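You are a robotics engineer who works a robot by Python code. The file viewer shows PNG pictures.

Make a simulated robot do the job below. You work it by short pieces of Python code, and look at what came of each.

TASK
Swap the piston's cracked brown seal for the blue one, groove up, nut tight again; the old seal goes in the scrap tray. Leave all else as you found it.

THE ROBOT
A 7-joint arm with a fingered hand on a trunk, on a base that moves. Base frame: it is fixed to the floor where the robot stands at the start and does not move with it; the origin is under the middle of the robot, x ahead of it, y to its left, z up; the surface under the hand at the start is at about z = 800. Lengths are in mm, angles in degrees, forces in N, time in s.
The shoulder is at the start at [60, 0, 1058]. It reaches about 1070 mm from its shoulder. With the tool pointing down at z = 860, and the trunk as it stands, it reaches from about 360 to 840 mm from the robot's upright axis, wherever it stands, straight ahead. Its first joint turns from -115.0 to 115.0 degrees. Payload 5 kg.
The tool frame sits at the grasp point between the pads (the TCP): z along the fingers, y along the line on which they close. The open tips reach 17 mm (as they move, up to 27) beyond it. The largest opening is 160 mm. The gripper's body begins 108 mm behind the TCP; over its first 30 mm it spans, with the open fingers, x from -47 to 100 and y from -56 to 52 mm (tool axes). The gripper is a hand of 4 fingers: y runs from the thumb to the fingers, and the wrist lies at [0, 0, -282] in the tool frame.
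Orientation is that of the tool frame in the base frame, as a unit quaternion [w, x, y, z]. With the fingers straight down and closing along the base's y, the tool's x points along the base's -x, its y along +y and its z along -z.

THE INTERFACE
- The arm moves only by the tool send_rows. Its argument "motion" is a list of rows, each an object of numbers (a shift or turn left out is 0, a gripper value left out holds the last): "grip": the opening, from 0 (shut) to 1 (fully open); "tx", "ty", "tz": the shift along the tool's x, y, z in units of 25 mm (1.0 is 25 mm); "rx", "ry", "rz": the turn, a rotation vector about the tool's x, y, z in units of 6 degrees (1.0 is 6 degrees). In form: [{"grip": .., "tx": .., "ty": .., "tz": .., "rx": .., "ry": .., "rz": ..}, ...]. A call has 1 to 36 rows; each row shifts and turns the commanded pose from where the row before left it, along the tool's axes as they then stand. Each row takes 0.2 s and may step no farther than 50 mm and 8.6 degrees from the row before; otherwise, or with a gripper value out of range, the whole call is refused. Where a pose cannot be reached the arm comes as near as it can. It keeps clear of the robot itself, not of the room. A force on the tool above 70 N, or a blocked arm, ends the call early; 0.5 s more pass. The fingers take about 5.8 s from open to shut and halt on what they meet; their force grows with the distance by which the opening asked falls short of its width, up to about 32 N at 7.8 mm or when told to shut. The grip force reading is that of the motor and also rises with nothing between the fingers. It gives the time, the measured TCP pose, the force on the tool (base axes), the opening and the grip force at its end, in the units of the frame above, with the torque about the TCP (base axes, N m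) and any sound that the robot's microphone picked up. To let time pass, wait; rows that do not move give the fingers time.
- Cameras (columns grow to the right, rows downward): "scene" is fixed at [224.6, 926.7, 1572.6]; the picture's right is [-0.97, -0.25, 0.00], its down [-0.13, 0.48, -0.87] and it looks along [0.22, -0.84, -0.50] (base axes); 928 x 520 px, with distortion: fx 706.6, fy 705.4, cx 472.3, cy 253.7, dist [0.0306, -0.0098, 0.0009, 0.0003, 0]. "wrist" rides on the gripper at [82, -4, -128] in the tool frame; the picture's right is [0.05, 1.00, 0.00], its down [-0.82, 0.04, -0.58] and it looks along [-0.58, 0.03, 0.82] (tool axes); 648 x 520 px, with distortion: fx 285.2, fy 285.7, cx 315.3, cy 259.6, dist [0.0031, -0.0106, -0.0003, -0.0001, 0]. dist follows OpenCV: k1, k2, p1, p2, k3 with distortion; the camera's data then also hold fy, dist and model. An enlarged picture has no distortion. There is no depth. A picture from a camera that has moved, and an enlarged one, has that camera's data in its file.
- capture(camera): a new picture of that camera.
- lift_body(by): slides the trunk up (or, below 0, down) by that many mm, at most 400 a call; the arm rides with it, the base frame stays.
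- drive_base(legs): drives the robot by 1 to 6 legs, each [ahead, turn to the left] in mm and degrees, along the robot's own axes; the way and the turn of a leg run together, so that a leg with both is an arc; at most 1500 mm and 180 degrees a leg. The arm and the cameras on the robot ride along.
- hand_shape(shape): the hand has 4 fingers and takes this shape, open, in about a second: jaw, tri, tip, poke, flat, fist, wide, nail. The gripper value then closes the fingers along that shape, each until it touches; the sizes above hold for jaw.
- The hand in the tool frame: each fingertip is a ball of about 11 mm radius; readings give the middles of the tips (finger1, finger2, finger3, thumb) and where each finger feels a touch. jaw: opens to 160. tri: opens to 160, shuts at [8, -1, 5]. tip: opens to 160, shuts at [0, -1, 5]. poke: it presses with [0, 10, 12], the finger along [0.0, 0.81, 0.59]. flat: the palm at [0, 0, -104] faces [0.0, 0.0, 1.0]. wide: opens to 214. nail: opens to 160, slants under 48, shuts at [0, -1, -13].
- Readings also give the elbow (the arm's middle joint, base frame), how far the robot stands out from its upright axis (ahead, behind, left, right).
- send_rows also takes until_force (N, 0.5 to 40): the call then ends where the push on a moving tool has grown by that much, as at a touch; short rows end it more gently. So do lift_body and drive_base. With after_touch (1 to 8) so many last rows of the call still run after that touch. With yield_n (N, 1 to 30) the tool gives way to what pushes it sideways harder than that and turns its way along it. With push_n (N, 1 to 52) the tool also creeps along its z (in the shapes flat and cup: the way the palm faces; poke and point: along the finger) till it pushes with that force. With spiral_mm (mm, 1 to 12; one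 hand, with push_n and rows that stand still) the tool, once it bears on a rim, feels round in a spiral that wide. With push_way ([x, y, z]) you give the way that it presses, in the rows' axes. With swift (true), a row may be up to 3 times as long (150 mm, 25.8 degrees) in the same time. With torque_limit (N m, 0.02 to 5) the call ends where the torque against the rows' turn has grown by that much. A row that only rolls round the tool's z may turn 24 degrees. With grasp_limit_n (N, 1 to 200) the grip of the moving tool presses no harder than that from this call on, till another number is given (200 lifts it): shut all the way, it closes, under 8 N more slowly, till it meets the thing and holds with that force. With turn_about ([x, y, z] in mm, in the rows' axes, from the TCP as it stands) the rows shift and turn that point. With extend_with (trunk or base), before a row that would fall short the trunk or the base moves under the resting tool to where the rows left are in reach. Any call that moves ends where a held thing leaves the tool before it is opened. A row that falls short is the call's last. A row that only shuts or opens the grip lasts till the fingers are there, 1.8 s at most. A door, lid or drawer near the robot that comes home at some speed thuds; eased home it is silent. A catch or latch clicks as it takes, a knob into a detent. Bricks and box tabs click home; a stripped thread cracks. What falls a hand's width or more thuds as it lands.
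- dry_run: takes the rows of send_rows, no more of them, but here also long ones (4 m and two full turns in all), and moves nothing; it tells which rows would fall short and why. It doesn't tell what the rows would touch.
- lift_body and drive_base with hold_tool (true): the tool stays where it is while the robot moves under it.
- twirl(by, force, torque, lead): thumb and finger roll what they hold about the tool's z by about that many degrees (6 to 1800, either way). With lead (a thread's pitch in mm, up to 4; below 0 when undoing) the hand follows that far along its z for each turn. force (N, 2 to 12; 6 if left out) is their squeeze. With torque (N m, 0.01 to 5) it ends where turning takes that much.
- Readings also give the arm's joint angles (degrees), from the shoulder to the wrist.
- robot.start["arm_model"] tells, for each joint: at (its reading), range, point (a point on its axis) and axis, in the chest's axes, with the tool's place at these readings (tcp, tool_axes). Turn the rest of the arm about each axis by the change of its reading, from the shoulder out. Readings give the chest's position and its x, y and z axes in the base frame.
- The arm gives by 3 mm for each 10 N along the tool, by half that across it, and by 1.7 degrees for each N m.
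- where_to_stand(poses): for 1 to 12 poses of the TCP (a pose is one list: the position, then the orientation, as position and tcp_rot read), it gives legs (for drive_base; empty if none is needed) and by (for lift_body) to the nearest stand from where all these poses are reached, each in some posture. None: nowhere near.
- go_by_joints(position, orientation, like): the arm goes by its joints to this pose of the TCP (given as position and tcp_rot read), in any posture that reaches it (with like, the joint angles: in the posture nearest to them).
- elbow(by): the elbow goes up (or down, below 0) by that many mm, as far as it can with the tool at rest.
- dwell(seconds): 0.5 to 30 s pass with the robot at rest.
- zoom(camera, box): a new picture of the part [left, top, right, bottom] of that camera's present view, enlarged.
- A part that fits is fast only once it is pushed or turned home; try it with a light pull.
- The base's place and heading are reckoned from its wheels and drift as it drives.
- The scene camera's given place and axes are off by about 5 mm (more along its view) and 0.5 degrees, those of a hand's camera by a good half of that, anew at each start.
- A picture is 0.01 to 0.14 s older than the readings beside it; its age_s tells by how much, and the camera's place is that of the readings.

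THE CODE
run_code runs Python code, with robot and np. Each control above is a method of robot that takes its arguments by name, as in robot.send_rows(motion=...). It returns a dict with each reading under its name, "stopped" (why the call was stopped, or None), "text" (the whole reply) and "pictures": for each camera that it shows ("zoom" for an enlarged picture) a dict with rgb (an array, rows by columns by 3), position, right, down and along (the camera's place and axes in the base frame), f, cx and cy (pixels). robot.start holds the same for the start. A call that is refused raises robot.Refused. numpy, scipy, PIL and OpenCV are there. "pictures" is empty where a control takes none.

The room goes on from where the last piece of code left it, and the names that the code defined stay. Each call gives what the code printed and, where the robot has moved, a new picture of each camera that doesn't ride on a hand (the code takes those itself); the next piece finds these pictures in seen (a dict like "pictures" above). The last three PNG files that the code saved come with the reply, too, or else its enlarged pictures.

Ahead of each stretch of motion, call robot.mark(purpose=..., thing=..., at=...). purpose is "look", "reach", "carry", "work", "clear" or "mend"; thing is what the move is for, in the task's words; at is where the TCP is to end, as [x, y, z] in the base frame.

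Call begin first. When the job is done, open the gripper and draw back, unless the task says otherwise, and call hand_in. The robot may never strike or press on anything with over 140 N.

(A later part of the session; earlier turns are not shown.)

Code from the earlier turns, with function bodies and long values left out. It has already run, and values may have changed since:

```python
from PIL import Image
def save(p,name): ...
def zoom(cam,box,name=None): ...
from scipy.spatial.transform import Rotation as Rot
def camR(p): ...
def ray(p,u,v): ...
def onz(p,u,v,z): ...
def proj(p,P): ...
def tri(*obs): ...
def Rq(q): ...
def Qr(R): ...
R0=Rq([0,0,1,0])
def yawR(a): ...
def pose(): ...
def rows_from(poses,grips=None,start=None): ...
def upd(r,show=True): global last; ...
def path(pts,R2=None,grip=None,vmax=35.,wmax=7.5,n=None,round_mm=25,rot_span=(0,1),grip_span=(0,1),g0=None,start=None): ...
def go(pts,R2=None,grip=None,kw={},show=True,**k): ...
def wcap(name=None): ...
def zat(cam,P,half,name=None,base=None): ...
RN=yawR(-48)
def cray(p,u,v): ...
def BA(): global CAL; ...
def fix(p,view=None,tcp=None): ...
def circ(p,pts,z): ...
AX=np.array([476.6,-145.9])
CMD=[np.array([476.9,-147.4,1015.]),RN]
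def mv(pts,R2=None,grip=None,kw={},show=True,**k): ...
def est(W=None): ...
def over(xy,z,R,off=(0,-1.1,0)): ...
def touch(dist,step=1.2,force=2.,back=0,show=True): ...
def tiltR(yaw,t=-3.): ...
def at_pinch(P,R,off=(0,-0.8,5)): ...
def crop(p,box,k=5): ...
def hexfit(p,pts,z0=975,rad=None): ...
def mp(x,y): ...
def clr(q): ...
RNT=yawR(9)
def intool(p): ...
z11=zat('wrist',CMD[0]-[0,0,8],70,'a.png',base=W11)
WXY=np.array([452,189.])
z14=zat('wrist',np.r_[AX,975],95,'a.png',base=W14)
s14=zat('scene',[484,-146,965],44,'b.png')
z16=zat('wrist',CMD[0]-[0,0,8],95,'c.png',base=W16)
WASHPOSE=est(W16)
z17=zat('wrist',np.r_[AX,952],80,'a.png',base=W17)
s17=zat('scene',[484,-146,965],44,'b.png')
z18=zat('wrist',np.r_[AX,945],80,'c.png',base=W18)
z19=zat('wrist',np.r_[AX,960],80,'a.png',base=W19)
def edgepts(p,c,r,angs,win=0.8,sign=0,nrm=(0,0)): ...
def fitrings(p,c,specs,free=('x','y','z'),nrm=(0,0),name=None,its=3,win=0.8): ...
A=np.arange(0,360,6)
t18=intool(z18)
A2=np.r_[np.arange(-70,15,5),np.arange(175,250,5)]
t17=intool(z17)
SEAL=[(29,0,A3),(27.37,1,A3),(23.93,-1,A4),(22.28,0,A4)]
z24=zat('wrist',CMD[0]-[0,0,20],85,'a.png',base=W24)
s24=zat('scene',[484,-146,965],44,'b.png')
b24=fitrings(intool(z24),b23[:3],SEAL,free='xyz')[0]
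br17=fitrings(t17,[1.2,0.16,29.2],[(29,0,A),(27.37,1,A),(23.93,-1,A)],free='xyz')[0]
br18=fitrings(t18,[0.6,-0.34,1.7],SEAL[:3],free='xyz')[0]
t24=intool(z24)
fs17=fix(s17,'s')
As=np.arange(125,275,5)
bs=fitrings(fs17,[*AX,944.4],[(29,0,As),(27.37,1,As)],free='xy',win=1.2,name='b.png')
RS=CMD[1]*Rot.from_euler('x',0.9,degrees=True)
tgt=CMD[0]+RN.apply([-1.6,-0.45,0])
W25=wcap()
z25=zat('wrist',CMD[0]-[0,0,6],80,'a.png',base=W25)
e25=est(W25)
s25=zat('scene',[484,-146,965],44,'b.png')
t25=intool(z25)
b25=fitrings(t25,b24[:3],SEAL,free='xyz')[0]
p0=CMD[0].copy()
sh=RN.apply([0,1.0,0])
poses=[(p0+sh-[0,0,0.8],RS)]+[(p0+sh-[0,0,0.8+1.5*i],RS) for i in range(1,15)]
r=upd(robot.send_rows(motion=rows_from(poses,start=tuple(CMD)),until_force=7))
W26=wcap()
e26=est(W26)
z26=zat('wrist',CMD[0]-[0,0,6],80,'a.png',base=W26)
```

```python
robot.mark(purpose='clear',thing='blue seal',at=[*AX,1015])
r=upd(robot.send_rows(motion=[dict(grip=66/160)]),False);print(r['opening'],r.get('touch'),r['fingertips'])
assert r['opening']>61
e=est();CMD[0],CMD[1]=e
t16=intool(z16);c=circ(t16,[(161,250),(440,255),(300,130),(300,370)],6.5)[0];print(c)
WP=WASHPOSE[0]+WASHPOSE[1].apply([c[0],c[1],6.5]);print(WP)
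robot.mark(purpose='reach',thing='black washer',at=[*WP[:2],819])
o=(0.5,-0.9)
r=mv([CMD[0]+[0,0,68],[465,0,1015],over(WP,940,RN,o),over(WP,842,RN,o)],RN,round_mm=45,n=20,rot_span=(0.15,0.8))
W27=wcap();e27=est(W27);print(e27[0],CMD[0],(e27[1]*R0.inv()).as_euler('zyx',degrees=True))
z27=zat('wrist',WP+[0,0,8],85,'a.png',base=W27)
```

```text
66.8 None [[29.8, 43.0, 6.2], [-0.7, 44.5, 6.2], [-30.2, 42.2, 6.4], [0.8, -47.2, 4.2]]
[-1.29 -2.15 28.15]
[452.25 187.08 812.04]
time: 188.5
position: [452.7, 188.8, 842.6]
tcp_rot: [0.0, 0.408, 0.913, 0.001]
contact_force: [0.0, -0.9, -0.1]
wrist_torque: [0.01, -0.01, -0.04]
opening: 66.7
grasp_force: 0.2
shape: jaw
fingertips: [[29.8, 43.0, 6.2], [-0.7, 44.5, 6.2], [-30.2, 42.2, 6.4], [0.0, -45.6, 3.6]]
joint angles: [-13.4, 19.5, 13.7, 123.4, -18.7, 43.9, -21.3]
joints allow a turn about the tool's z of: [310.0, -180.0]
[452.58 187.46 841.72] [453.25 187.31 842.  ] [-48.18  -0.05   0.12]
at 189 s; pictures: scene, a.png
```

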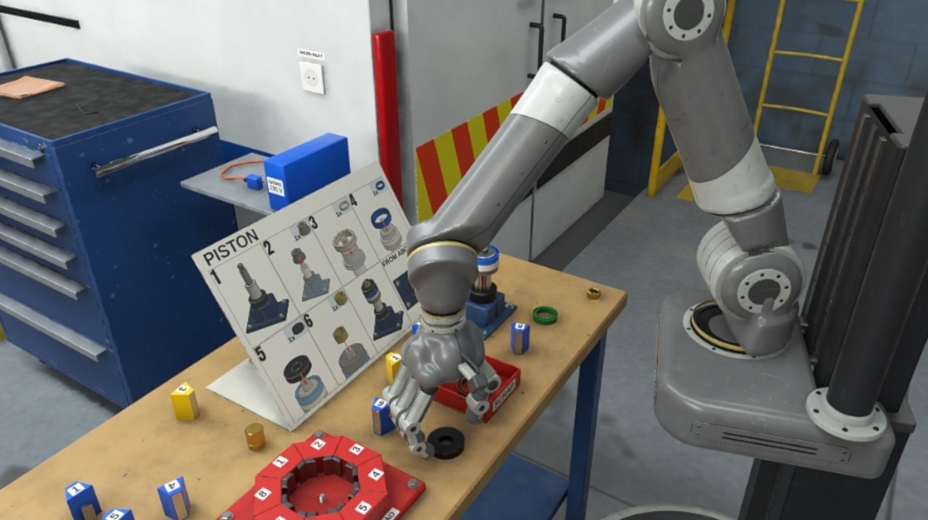

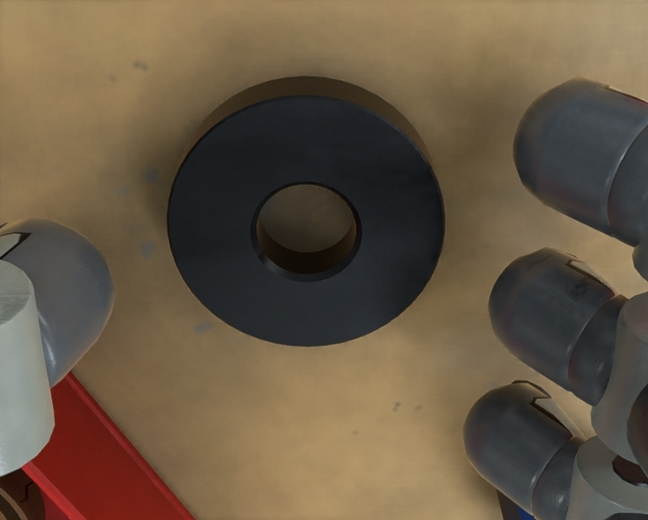

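```python
t27=intool(z27);c=circ(t27,[(167,218),(445,225),(306,96),(306,346)],29.5)[0];print(c)
Aw=np.arange(85,280,5)
w27=fitrings(t27,[c[0],c[1],29.5],[(28,1,Aw)],free='xyz');print(w27)
t14=intool(z14);c14=circ(t14,[(166,290),(444,305),(305,177),(305,419)],4.5)[0];print('held before',c14)
d=np.array([c[0]-0.3,c[1]+0.9,0]);print(d)
tgt=CMD[0]+RN.apply(d)
mv([np.r_[tgt[:2],833],np.r_[tgt[:2],822.5]],n=4,show=False)
r=touch(8,1.0,2.5)
r=upd(robot.send_rows(motion=[dict(grip=0.)],grasp_limit_n=18))
W28=wcap();z28=zat('wrist',CMD[0]-[0,0,7],80,'a.png',base=W28);e28=est(W28);print(e28[0])
s28=zat('scene',np.r_[WXY+[6,0],820],55,'b.png')
```

```text
[ 0.1  -0.56 27.94]
(array([ 0.38, -0.68, 29.23,  0.  ,  0.  , 28.  ]), 0.003, 39)
held before [-1.34 -0.93 28.02]
[-0.2   0.34  0.  ]
time: 191.9
position: [454.0, 188.2, 818.3]
tcp_rot: [0.001, 0.408, 0.913, 0.001]
contact_force: [0.5, 0.6, 1.3]
wrist_torque: [0.02, -0.03, -0.05]
opening: 66.5
grasp_force: 0.2
shape: jaw
fingertips: [[29.8, 43.0, 6.2], [-0.7, 44.5, 6.2], [-30.2, 42.2, 6.4], [0.0, -45.6, 3.6]]
touch: [-, -, [-30.7, 43.9, 19.0], -]
joint angles: [-14.0, 22.3, 13.0, 123.9, -18.9, 39.9, -19.1]
joints allow a turn about the tool's z of: [300.0, -180.0]
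stopped in row 8: the force on the tool changed by as much as was asked; the commanded pose now lies on the row's line, as far along as the tool got
stopped: stopped in row 8: the force on the tool changed by as much as was asked; the commanded pose now lies on the row's line, as far along as the tool got True est [453.23 187.71 818.43]
time: 194.6
position: [453.8, 188.0, 818.1]
tcp_rot: [0.0, 0.408, 0.913, 0.001]
contact_force: [-0.5, -0.8, 1.2]
mean force: [0.17, -0.17, 1.22]
wrist_torque: [0.04, -0.01, 0.0]
opening: 41.2
grasp_force: 18.2
shape: jaw
fingertips: [[29.8, 20.0, 5.2], [-0.4, 36.1, 6.0], [-30.3, 16.6, 6.2], [-0.2, -37.9, 4.2]]
touch: [[25.2, 14.3, 6.4], [1.3, 27.8, 7.2], [-23.4, 13.5, 6.2], [2.6, -28.0, 6.1]]
joint angles: [-14.0, 22.4, 12.9, 123.9, -18.9, 40.0, -19.2]
joints allow a turn about the tool's z of: [300.0, -180.0]
[453.03 187.56 818.19]
at 195 s; pictures: scene, a.png, b.png
```

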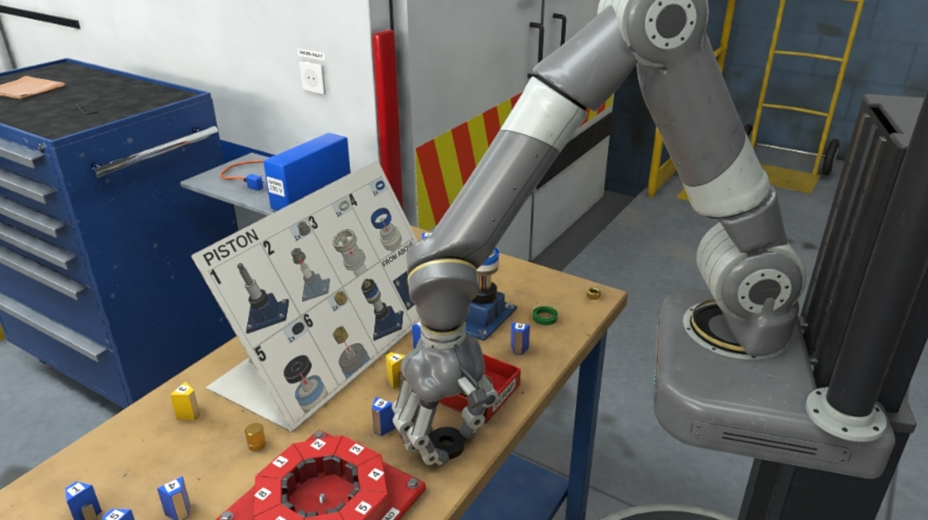

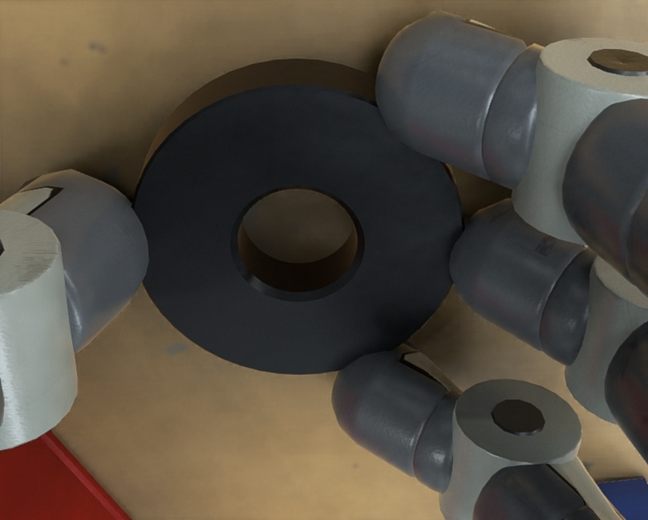

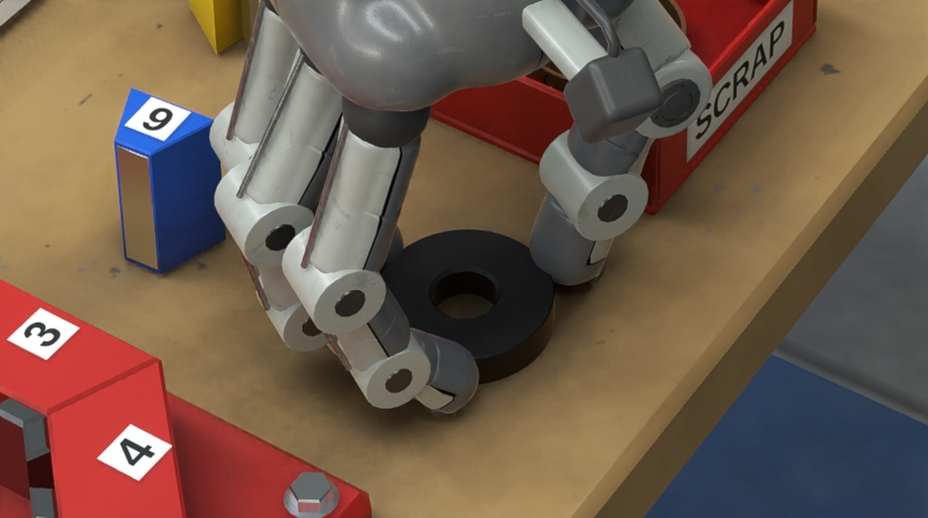

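```python
t28=intool(z28);c=circ(t28,[(134,203),(463,215),(298,85),(298,374)],6)[0];Aw2=np.arange(175,252,3)
w28=fitrings(t28,[c[0],c[1],6],[(28,1,Aw2)],free='xy')[0];print(c,w28)
robot.mark(purpose='carry',thing='black washer',at=[*AX,963])
r=mv([CMD[0]+[0,0,16]],n=3,show=False);print(r['contact_force'],r.get('touch'),r['grasp_force'])
W29=wcap();z29=zat('wrist',CMD[0]-[0,0,7],80,'a.png',base=W29)
w29=fitrings(intool(z29),w28[:3],[(28,1,Aw2)],free='xy');print(w29)
if np.linalg.norm(w29[0][:2]-w28[:2])<0.6 and w29[2]>15 and r['grasp_force']>12:
    o=w29[0][:2]
    r=mv([[*CMD[0][:2],950],[465,0,1018],over(AX,1018,RN,o),over(AX,995,RN,o)],round_mm=55,n=21)
    W30=wcap();e30=est(W30);print(e30[0],CMD[0],(e30[1]*R0.inv()).as_euler('zyx',degrees=True))
    z30=zat('wrist',CMD[0]-[0,0,20],85,'a.png',base=W30);s30=zat('scene',[484,-146,965],44,'b.png')
```

```text
[ 0.48 -0.89 28.07] [ 0.38 -1.24  6.    0.    0.   28.  ]
[-0.2, -0.4, -2.2] [[25.5, 14.8, 6.8], [1.1, 28.3, 6.6], [-22.5, 12.9, 7.3], [1.4, -28.2, 6.2]] 17.8
(array([ 0.96, -1.14,  6.  ,  0.  ,  0.  , 28.  ]), 0.002, 26)
time: 200.1
position: [477.6, -145.7, 994.7]
tcp_rot: [0.001, 0.407, 0.913, 0.001]
contact_force: [-0.1, 0.2, -2.5]
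wrist_torque: [0.04, 0.01, -0.01]
opening: 40.2
grasp_force: 18.3
shape: jaw
fingertips: [[29.8, 20.0, 5.2], [-0.4, 36.1, 6.0], [-30.3, 16.6, 6.2], [-0.7, -36.6, 4.1]]
touch: [[24.8, 14.7, 6.3], [1.3, 28.0, 7.0], [-22.6, 14.6, 6.6], [1.9, -27.2, 6.0]]
joint angles: [13.4, 6.4, -6.4, 113.7, -18.4, 70.5, -81.7]
joints allow a turn about the tool's z of: [260.0, -90.0]
[ 477.99 -146.66  994.27] [ 478.09 -145.85  995.  ] [-48.07  -0.14   0.1 ]
at 200 s; pictures: scene, a.png, b.png
```

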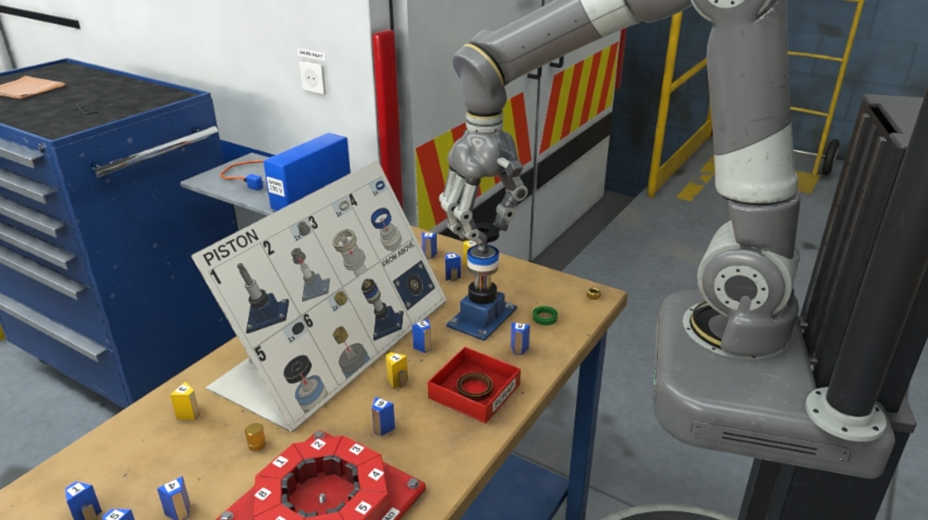

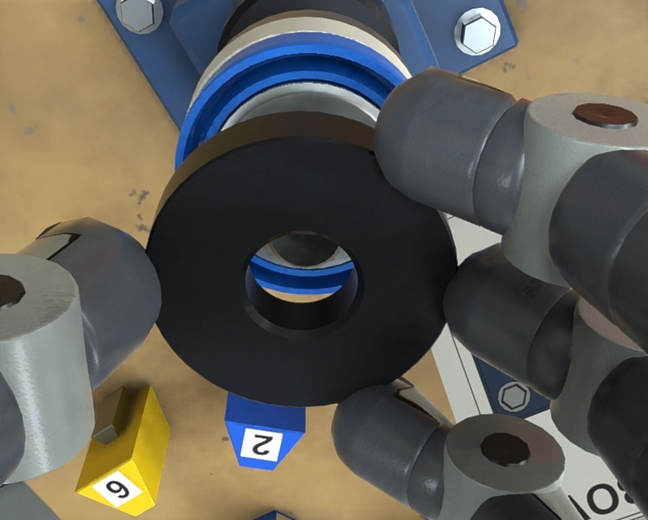

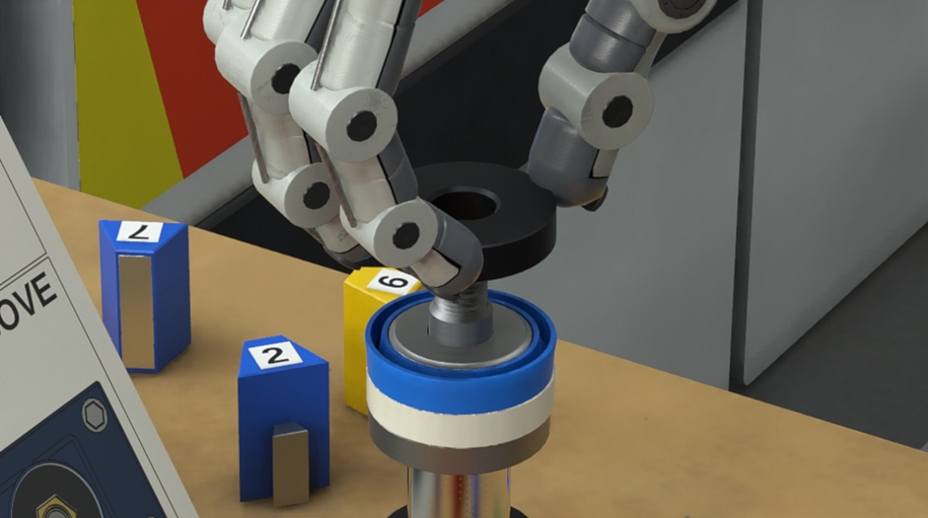

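```python
t30=intool(z30);cw=circ(t30,[(146,250),(457,260),(302,137),(302,406),(200,376)],6.3)[0];print(cw)
print(fitrings(t30,[cw[0],cw[1],6.3],[(28,1,np.r_[Aw2,np.arange(112,132,3)]),(10.3,0,np.arange(-70,71,5))],free='xyr',name='a.png'))
cs=circ(t30,[(175,165),(307,55),(300,296)],49)[0];print(cs)
Ab=np.r_[np.arange(-75,25,4),np.arange(168,194,2)]
print(fitrings(t30,[cs[0],cs[1],49],[(29,0,Ab),(27.37,1,Ab),(23.93,-1,np.r_[np.arange(-55,25,4),np.arange(165,197,2)])],free='xyz',name='b.png'))
Image.fromarray(np.hstack([crop(s14,(400,110,600,290),3),crop(s30,(400,138,600,318),3)])).save('c.png')
```

```text
[ 0.72 -0.85 27.99]
(array([ 1.2 , -0.97,  6.3 ,  0.  ,  0.  , 28.25, 10.06]), 0.089, 62)
[ 0.98 -0.79 28.31]
(array([ 1.2 , -0.84, 47.88,  0.  ,  0.  , 29.  , 27.37, 23.93]), 0.25, 65)
at 200 s; pictures: a.png, b.png, c.png
```

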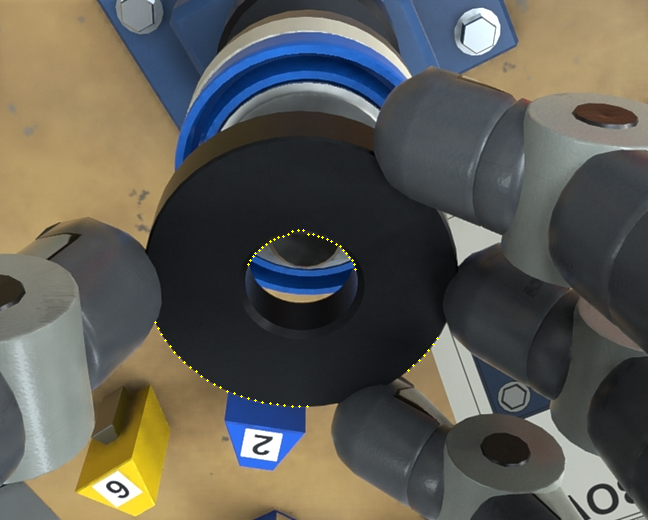

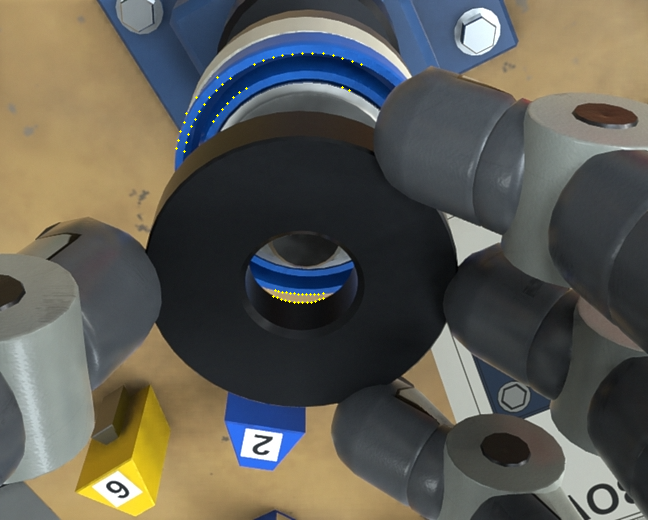

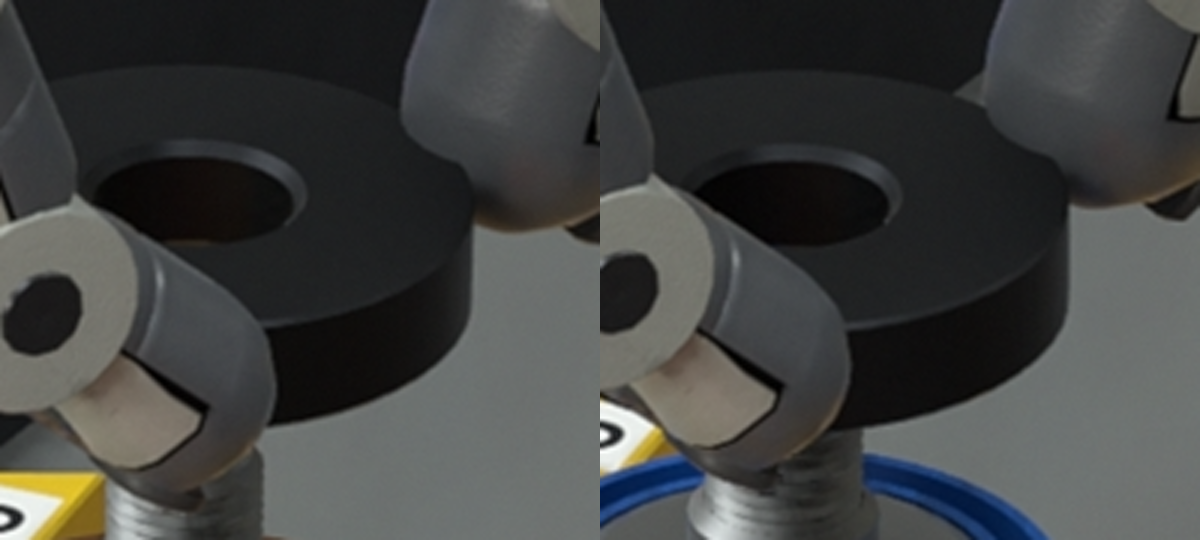

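```python
robot.mark(purpose='work',thing='black washer onto the piston',at=[*AX,963])
p0=CMD[0].copy();dz=np.cumsum([2,3,3.5,3.5,3,2.5,2]+[1.5]*13)
r=upd(robot.send_rows(motion=rows_from([(p0-[0,0,d],RN) for d in dz],start=tuple(CMD)),until_force=8))
W31=wcap();e31=est(W31);CMD[0]=np.r_[p0[:2],e31[0][2]];print(e31[0])
z31=zat('wrist',CMD[0]-[0,0,6],80,'a.png',base=W31);s31=zat('scene',[484,-146,965],44,'b.png')
```

```text
time: 204.4
position: [476.9, -145.3, 963.1]
tcp_rot: [0.002, 0.407, 0.913, 0.002]
contact_force: [-0.3, 0.2, 0.8]
wrist_torque: [0.01, 0.01, 0.01]
opening: 40.3
grasp_force: 17.7
shape: jaw
fingertips: [[29.8, 20.0, 5.2], [-0.4, 36.1, 6.0], [-30.3, 16.6, 6.2], [-0.7, -36.6, 4.1]]
touch: [[25.0, 14.5, 5.4], [1.7, 27.7, 7.2], [-23.0, 13.3, 6.4], [1.4, -28.3, 6.2]]
joint angles: [13.5, 8.5, -6.3, 116.2, -16.3, 64.8, -80.1]
joints allow a turn about the tool's z of: [260.0, -90.0]
stopped in row 19: the force on the tool changed by as much as was asked; the commanded pose now lies on the row's line, as far along as the tool got
[ 477.12 -146.09  962.95]
at 204 s; pictures: scene, a.png, b.png
```

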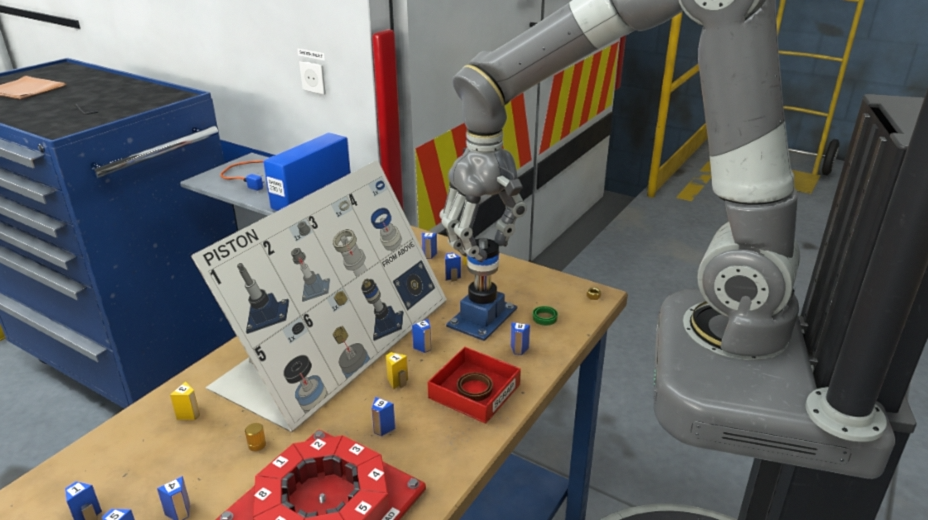

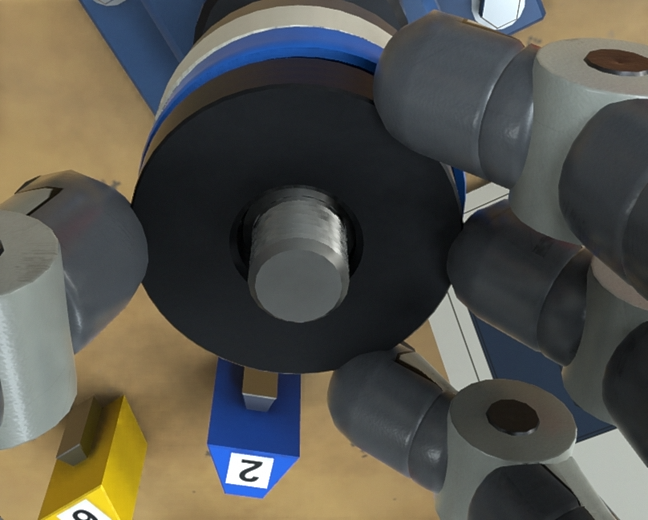

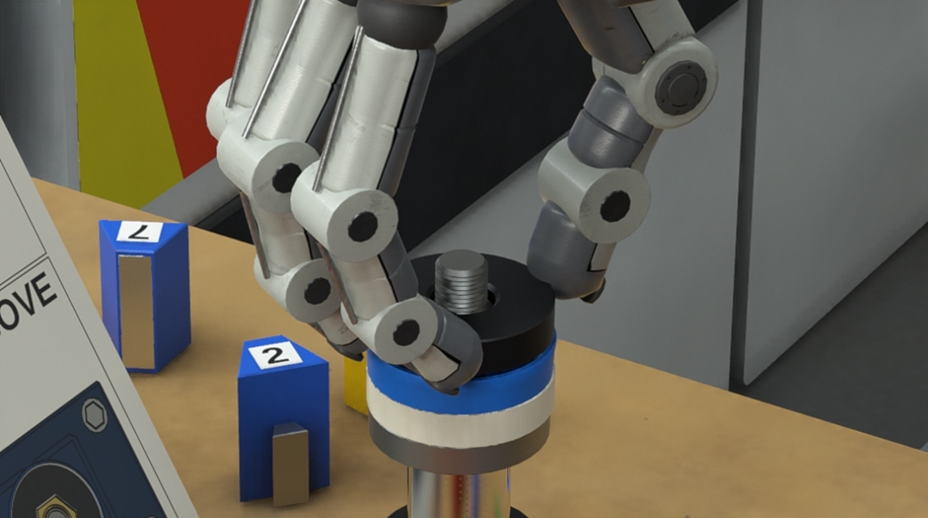

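```python
robot.mark(purpose='clear',thing='black washer',at=[*AX,1012])
r=upd(robot.send_rows(motion=[dict(grip=66/160)]),False);print(r['opening'],r.get('touch'))
assert r['opening']>61
mv([CMD[0]+[0,0,50]],grip=90,n=4,show=False)
robot.mark(purpose='reach',thing='nut',at=[283,-271,819])
upd(robot.hand_shape(shape='tip'),False)
W32=wcap();e32=est(W32);print(e32[0],CMD[0]);CMD[0]=(CMD[0]+e32[0])/2
s32=zat('scene',[484,-146,965],44,'b.png')
NP=np.array([283.2,-272.0,813.5]);o=(0.3,-1.0)
r=mv([[330,-245,1000],over(NP,930,RNT,o),over(NP,840,RNT,o)],RNT,grip=34,round_mm=60,n=22,rot_span=(0,0.7))
W33=wcap('c.png');e33=est(W33);print(e33[0],CMD[0],(e33[1]*R0.inv()).as_euler('zyx',degrees=True))
z33=zat('wrist',NP+[0,0,8],60,'a.png',base=W33)
```

```text
66.8 None
[ 477.24 -145.95 1010.84] [ 478.09 -145.85 1012.95]
time: 212.9
position: [284.5, -272.9, 839.1]
tcp_rot: [0.003, -0.079, 0.997, 0.003]
contact_force: [0.0, 0.6, 0.0]
wrist_torque: [0.02, -0.03, -0.01]
opening: 34.2
grasp_force: 0.1
shape: tip
fingertips: [[30.0, 124.2, -14.9], [-0.6, 26.9, 5.9], [-30.6, 125.4, -15.5], [-0.4, -29.4, 3.8]]
joint angles: [29.5, 11.2, -22.4, 137.4, -1.1, 37.9, -167.6]
joints allow a turn about the tool's z of: [360.0, -10.0]
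[ 284.41 -272.09  837.97] [ 283.34 -270.97  840.  ] [ 9.06 -0.3   0.34]
at 213 s; pictures: scene, b.png, c.png, a.png
```

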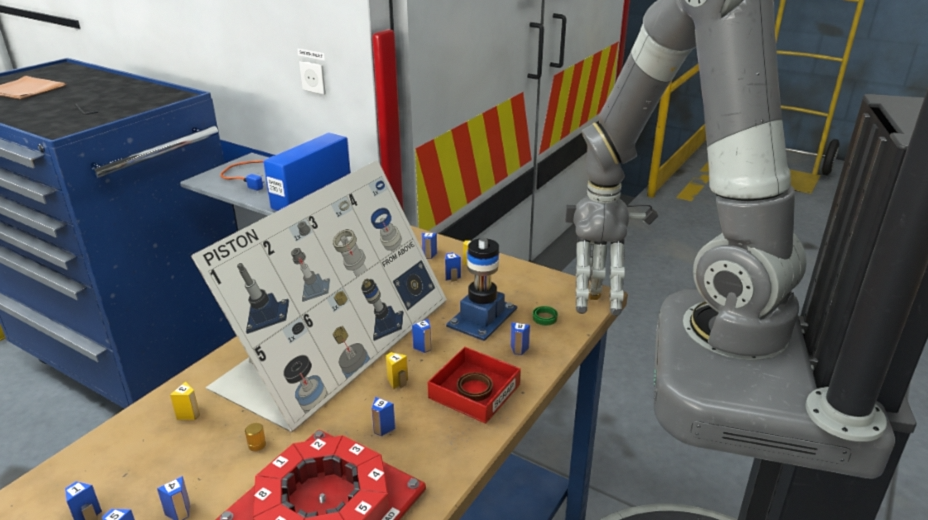

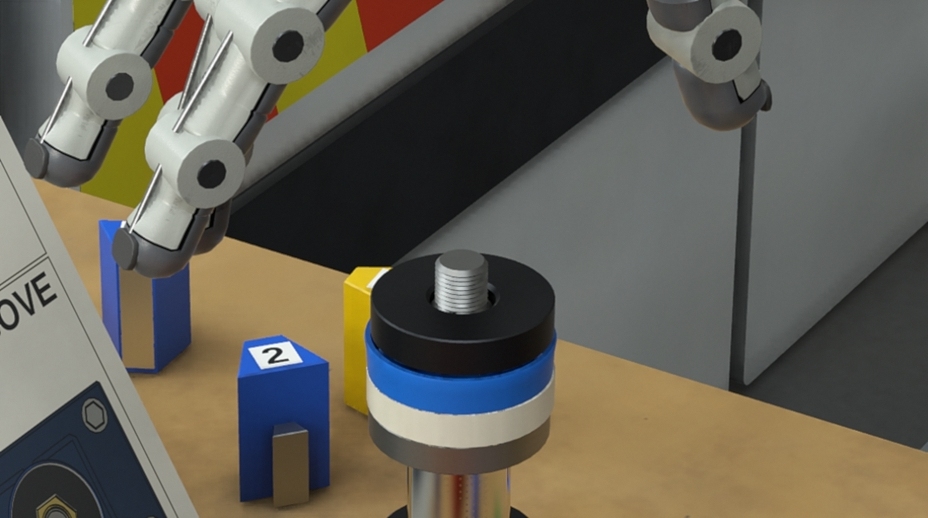

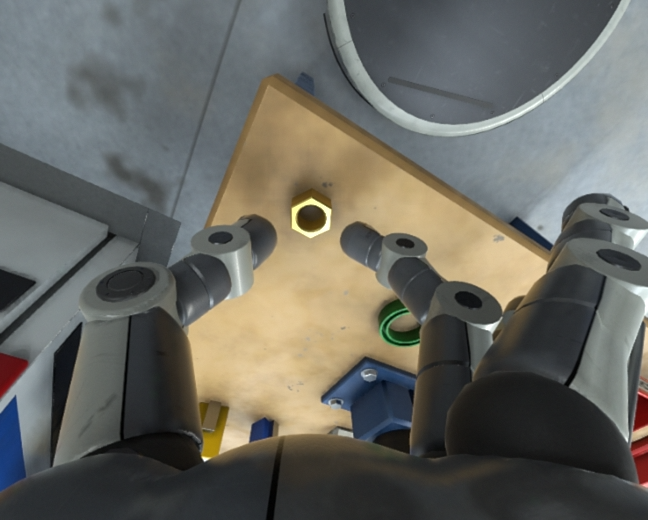

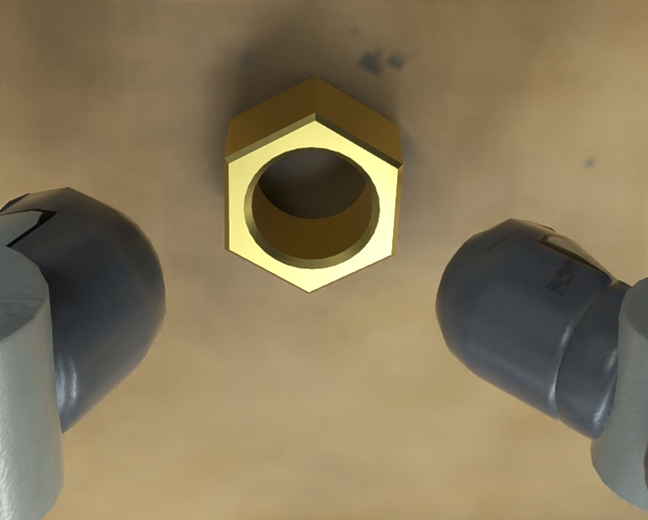

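```python
t11=intool(z11);c=circ(t11,[(242,249),(369,249),(306,195),(305,304)],4.5)[0];print('ref',fitrings(t11,[c[0],c[1],4.5],[(9.45,1,A)],free='xyr'))
t33=intool(z33);c=circ(t33,[(244,207),(380,208),(313,147),(311,268)],24)[0];n33=fitrings(t33,[c[0],c[1],24],[(9.4,1,A)],free='xyz')[0];print(c,n33)
d=np.array([n33[0]-0.3,n33[1]+1.1,0]);print(d);assert np.linalg.norm(d)<4
tgt=CMD[0]+RNT.apply(d);CMD[0][2]=838.4
mv([np.r_[tgt[:2],831],np.r_[tgt[:2],822.5]],grip=31,n=4,show=False)
r=touch(8,1.0,2.5)
r=upd(robot.send_rows(motion=[dict(grip=0.)],grasp_limit_n=14))
W34=wcap();z34=zat('wrist',CMD[0]-[0,0,7],60,'a.png',base=W34);e34=est(W34);print(e34[0])
```

```text
ref (array([-1.55, -1.02,  4.5 ,  0.  ,  0.  ,  9.46]), 0.038, 60)
[2.1  0.22 9.35] [ 1.86  0.14 24.39  0.    0.    9.4 ]
[1.56 1.24 0.  ]
time: 215.9
position: [281.9, -269.3, 819.0]
tcp_rot: [0.003, -0.079, 0.997, 0.002]
contact_force: [-0.7, -0.7, 0.1]
wrist_torque: [-0.02, 0.02, -0.02]
opening: 31.3
grasp_force: 0.1
shape: tip
fingertips: [[29.9, 124.3, -15.7], [0.6, 26.3, 6.3], [-29.3, 121.9, -11.9], [-0.2, -28.0, 3.7]]
touch: [-, -, -, [8.3, -30.7, 19.5]]
joint angles: [34.5, 13.7, -17.5, 138.2, 0.6, 33.7, -167.2]
joints allow a turn about the tool's z of: [360.0, -50.0]
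stopped in row 7: the force on the tool changed by as much as was asked; the commanded pose now lies on the row's line, as far along as the tool got
stopped: stopped in row 7: the force on the tool changed by as much as was asked; the commanded pose now lies on the row's line, as far along as the tool got True est [ 281.78 -270.26  818.49]
time: 217.2
position: [281.9, -269.2, 818.7]
tcp_rot: [0.003, -0.079, 0.997, 0.003]
contact_force: [-0.2, -0.5, -0.4]
mean force: [-0.09, -0.01, 0.7]
wrist_torque: [-0.03, -0.03, -0.02]
opening: 20.6
grasp_force: 14.6
shape: tip
fingertips: [[29.8, 114.1, -7.8], [-0.1, 18.8, 6.2], [-30.3, 110.9, -4.2], [0.3, -21.8, 2.9]]
touch: [-, [0.3, 11.2, 5.5], -, [-0.8, -13.2, 3.9]]
joint angles: [34.5, 13.7, -17.4, 138.2, 0.7, 33.7, -167.2]
joints allow a turn about the tool's z of: [360.0, -50.0]
[ 281.77 -270.12  818.2 ]
at 217 s; pictures: scene, a.png
```

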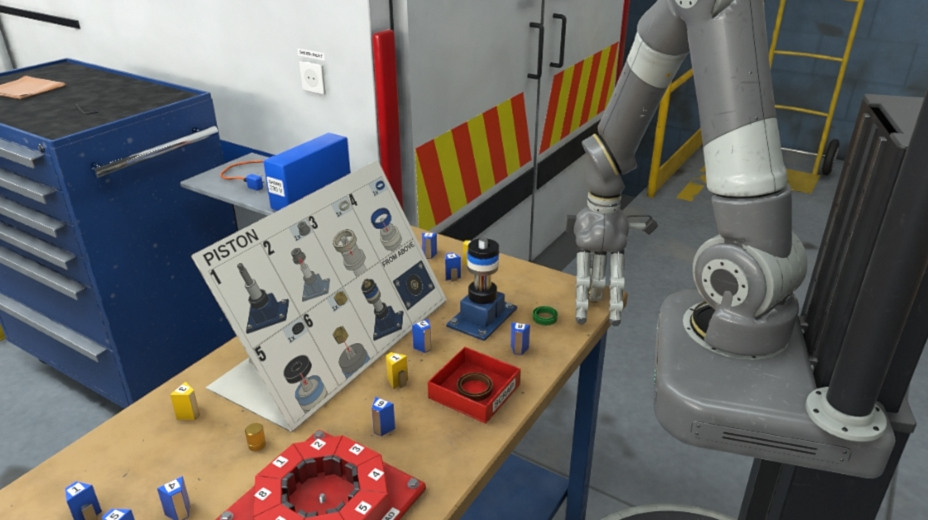

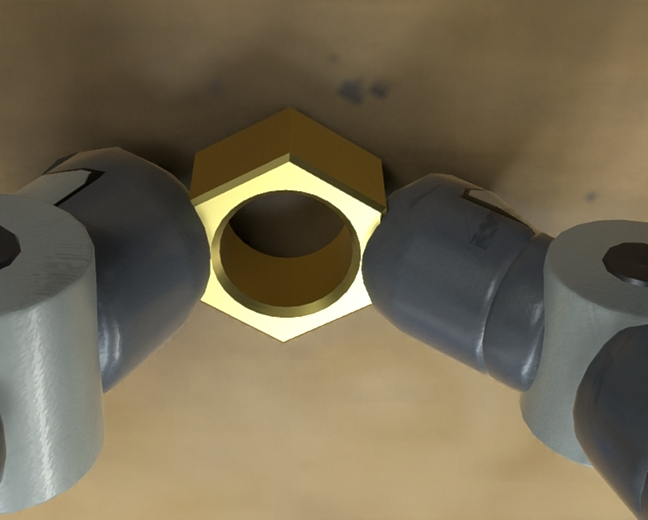

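```python
An=np.r_[np.arange(-60,61,5),np.arange(120,241,5)]
t34=intool(z34);c=circ(t34,[(211,253),(361,254),(287,190),(285,317)],4)[0];n34=fitrings(t34,[c[0],c[1],4],[(9.4,1,An)],free='xyz')[0];print(c,n34,fitrings(t34,n34[:3],[(9.4,1,An)],free='xyzab'))
robot.mark(purpose='carry',thing='nut',at=[*AX,984])
o=n34[:2];CMD[0]=e34[0].copy()
RN2=Rot.from_euler('yx',[0.3,-0.3],degrees=True)*yawR(12)
r=mv([CMD[0]+[0,0,130],[350,-230,1015],over(AX,1020,RN2,o),over(AX,996,RN2,o)],RN2,round_mm=55,n=20,rot_span=(0.4,0.95))
W35=wcap();e35=est(W35);print(e35[0],CMD[0],(e35[1]*R0.inv()).as_euler('zyx',degrees=True))
z35=zat('wrist',CMD[0]-[0,0,25],62,'a.png',base=W35);s35=zat('scene',[484,-146,965],44,'b.png')
t35=intool(z35);n35=fitrings(t35,n34[:3],[(9.4,1,An)],free='xyz')[0];print(n35,fitrings(t35,n35[:3],[(9.4,1,An)],free='xyzab'))
```

```text
[-0.5  -1.24  9.41] [-0.4  -1.32  3.83  0.    0.    9.4 ] (array([-0.14, -1.31,  3.42,  0.39,  0.39,  9.4 ]), 0.003, 50)
time: 221.7
position: [475.6, -144.0, 996.9]
tcp_rot: [0.0, -0.103, 0.995, 0.0]
contact_force: [-0.1, 0.5, -0.3]
wrist_torque: [0.02, 0.02, -0.01]
opening: 20.5
grasp_force: 14.1
shape: tip
fingertips: [[30.1, 95.4, 4.6], [-0.1, 18.8, 6.2], [-30.1, 94.2, 4.3], [0.3, -21.8, 2.9]]
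touch: [-, [-0.1, 10.9, 6.4], -, [-0.1, -12.7, 3.7]]
joint angles: [16.4, 5.8, -2.9, 113.8, -19.3, 70.9, -140.9]
joints allow a turn about the tool's z of: [310.0, -30.0]
[ 475.99 -144.46  997.35] [ 475.94 -144.69  996.  ] [11.76 -0.01 -0.02]
[-0.54 -1.22  4.07  0.    0.    9.4 ] (array([-0.35, -1.21,  3.75,  0.62,  0.31,  9.4 ]), 0.001, 50)
at 222 s; pictures: scene, a.png, b.png
```

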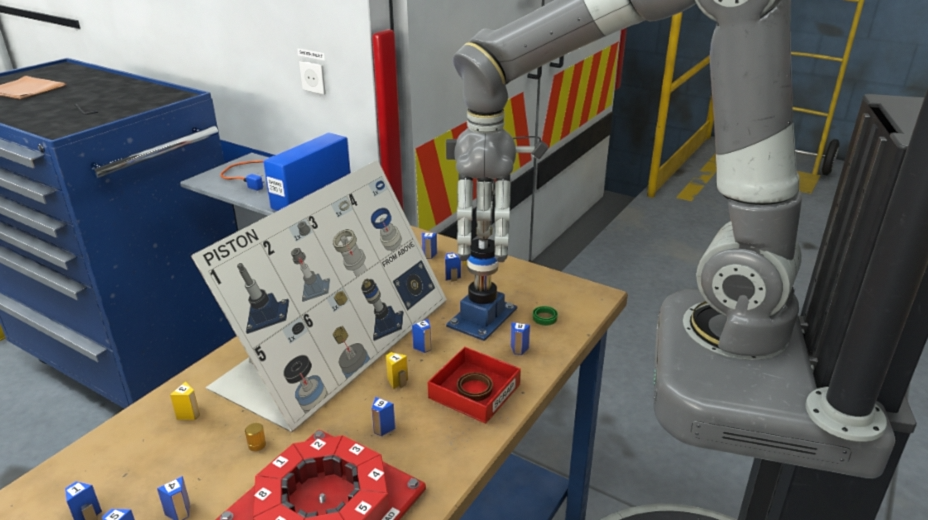

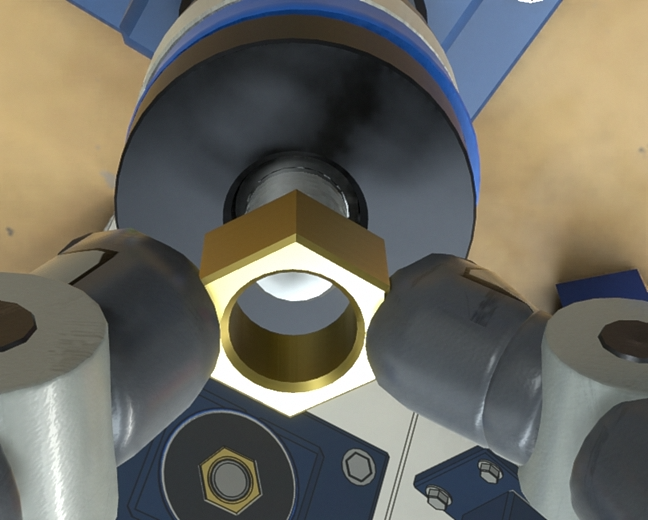

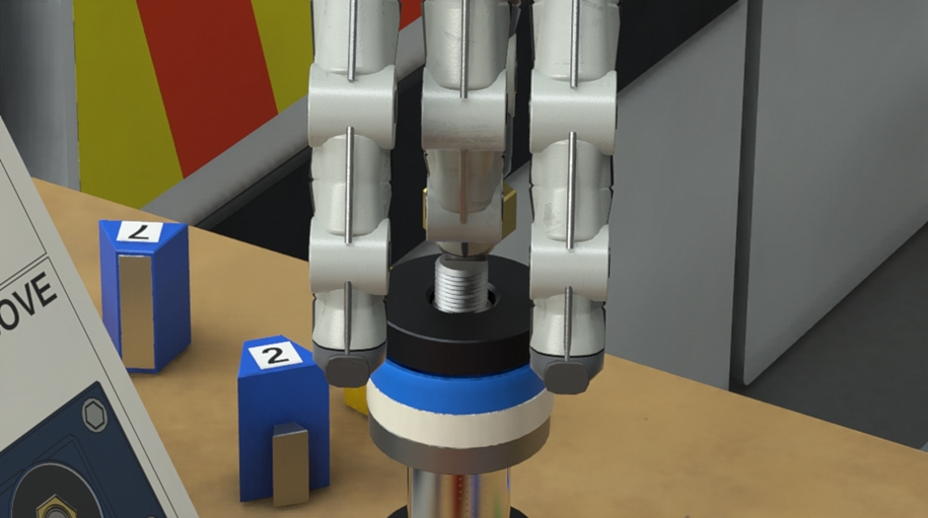

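```python
for z in (39,40,41): print(z,circ(t35,[(114,205),(476,215),(300,39),(130,133)],z),circ(t35,[(223,215),(368,218),(297,151)],z))
print(fitrings(t35,[-2.5,-1.2,27.5],[(6.8,-1,np.arange(130,231,5))],free='xy',win=1.2,name='a.png'))
Image.fromarray(crop(s35,(400,170,540,320),5)).save('b.png')
```

```text
39 (array([-1.22, -1.32, 27.96]), 0.04) (array([-1.29, -1.27, 11.22]), 0.0)
40 (array([-1.7 , -1.32, 28.12]), 0.04) (array([-1.78, -1.27, 11.29]), 0.0)
41 (array([-2.19, -1.31, 28.29]), 0.04) (array([-2.26, -1.26, 11.36]), 0.0)
(array([-2.33, -1.17, 27.5 ,  0.  ,  0.  ,  6.8 ]), 0.007, 21)
at 222 s; pictures: a.png, b.png
```

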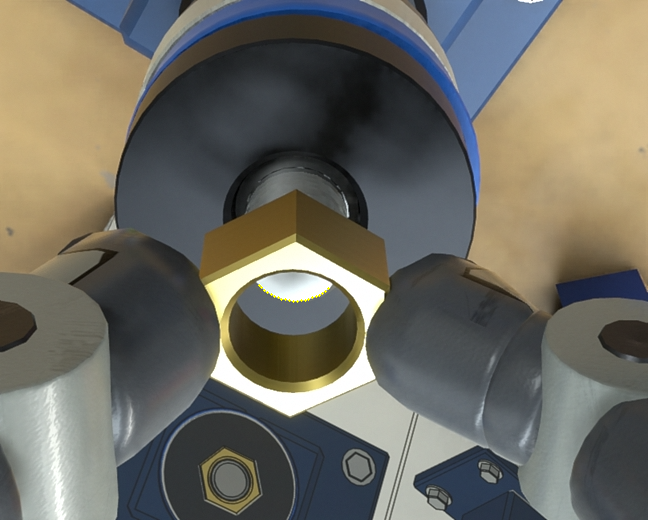

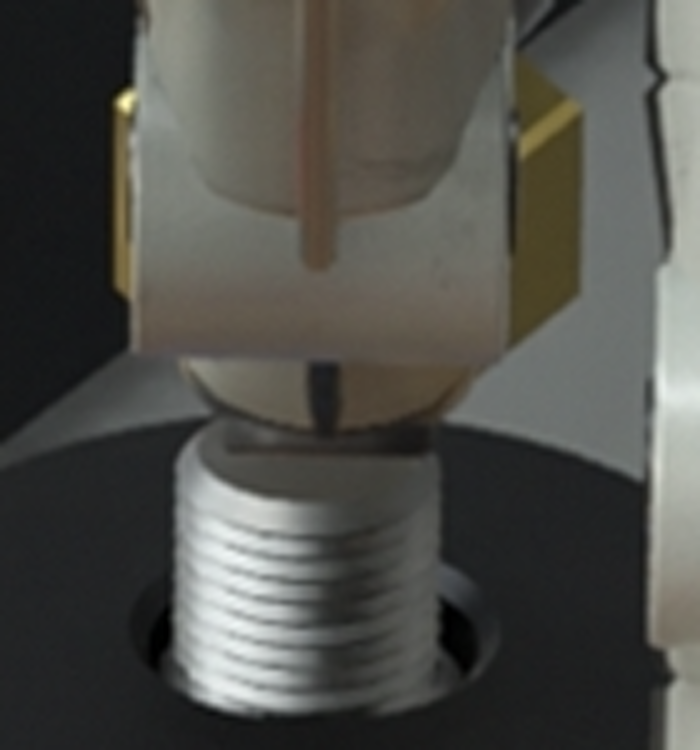

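```python
p0=CMD[0].copy();sh=RN2.apply([-2.0,0,0])
poses=[(p0+sh*.6-[0,0,1.5],RN2),(p0+sh-[0,0,3.5],RN2)]+[(p0+sh-[0,0,3.5+1.4*i],RN2) for i in range(1,13)]
r=upd(robot.send_rows(motion=rows_from(poses,start=tuple(CMD)),until_force=4))
W36=wcap();e36=est(W36);CMD[0]=np.r_[(p0+sh)[:2],e36[0][2]];print(e36[0])
z36=zat('wrist',CMD[0]-[0,0,12],62,'a.png',base=W36);s36=zat('scene',[484,-146,965],44,'b.png')
t36=intool(z36);n36=fitrings(t36,n35[:3],[(9.4,1,An)],free='xyz')[0];print(n36,fitrings(t36,n36[:3],[(9.4,1,An)],free='xyzab'))
```

```text
time: 225.1
position: [477.2, -144.5, 981.7]
tcp_rot: [0.0, -0.103, 0.995, 0.0]
contact_force: [-1.2, 0.6, 1.3]
wrist_torque: [0.01, 0.0, 0.0]
opening: 20.5
grasp_force: 14.2
shape: tip
fingertips: [[30.1, 95.4, 4.6], [-0.1, 18.8, 6.2], [-30.1, 94.2, 4.3], [0.3, -21.8, 2.9]]
touch: [-, [0.0, 11.8, 5.9], -, [-0.4, -11.8, 4.4]]
joint angles: [16.4, 7.2, -2.9, 114.9, -18.2, 68.0, -139.9]
joints allow a turn about the tool's z of: [320.0, -30.0]
stopped in row 14: the force on the tool changed by as much as was asked; the commanded pose now lies on the row's line, as far along as the tool got
[ 477.75 -144.66  980.67]
[-0.3  -0.95  3.59  0.    0.    9.4 ] (array([-0.26, -0.95,  3.54, -0.03,  0.08,  9.4 ]), 0.003, 50)
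at 225 s; pictures: scene, a.png, b.png
```

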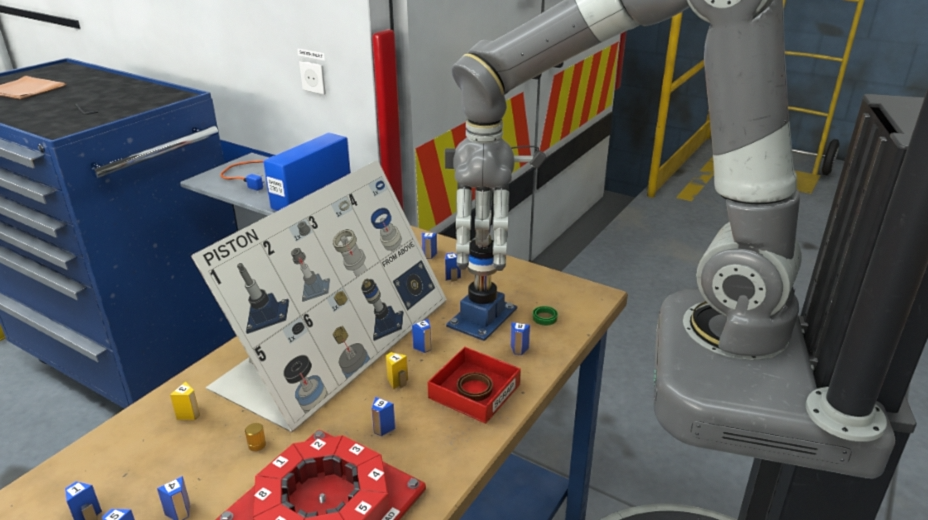

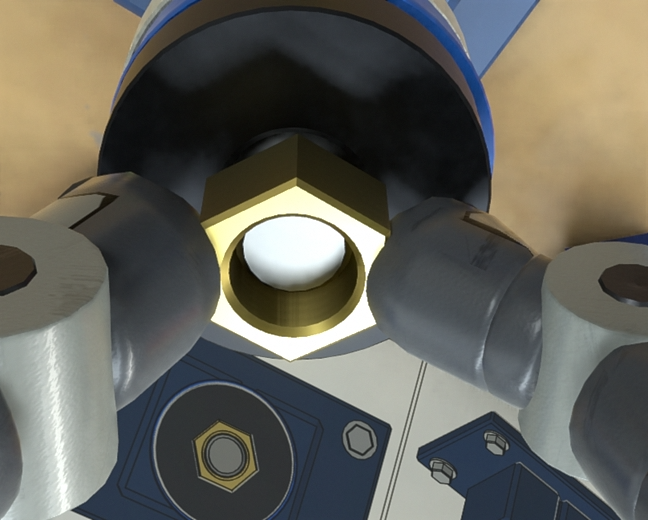

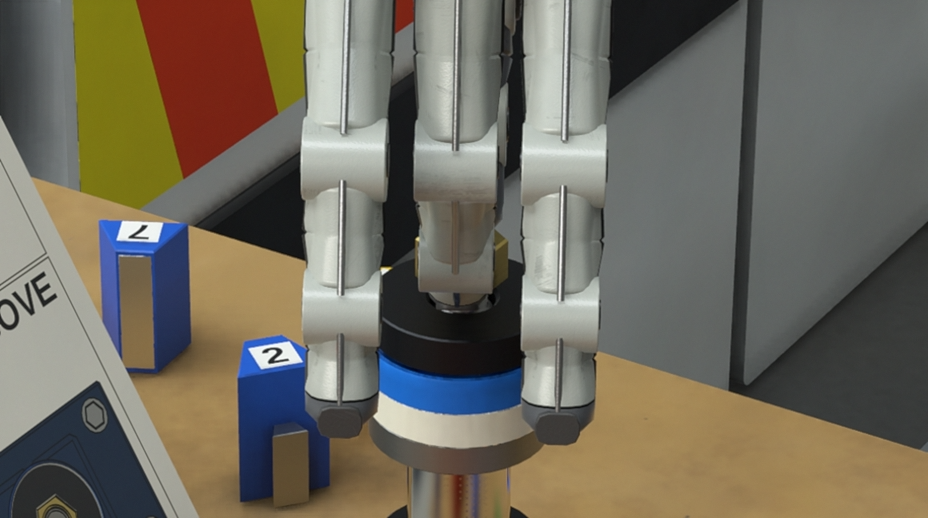

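```python
robot.mark(purpose='work',thing='nut',at=[*AX,976])
r=upd(robot.twirl(by=1080,force=8,lead=1.3,torque=0.12));print(r['stopped'])
W37=wcap();e37=est(W37);print(e37[0],(e37[1]*R0.inv()).as_euler('zyx',degrees=True))
z37=zat('wrist',np.r_[AX,965],70,'a.png',base=W37);s37=zat('scene',[484,-146,965],44,'b.png')
```

```text
time: 278.4
position: [476.9, -145.3, 975.1]
tcp_rot: [0.001, 0.996, 0.094, -0.004]
contact_force: [0.1, -0.7, 0.4]
mean force: [-0.17, -0.24, 0.31]
wrist_torque: [0.02, -0.03, 0.01]
opening: 28.2
grasp_force: 0.0
shape: tip
fingertips: [[30.2, 113.0, -5.5], [-0.4, 24.9, 6.8], [-30.1, 115.7, -7.3], [0.0, -27.1, 4.6]]
joint angles: [4.8, 8.0, -15.3, 115.0, -16.5, 67.6, 39.7]
fingers rolled: 1080.0
strokes: 7
None
[ 476.42 -145.23  974.96] [-169.31    0.46   -0.24]
at 278 s; pictures: scene, a.png, b.png
```

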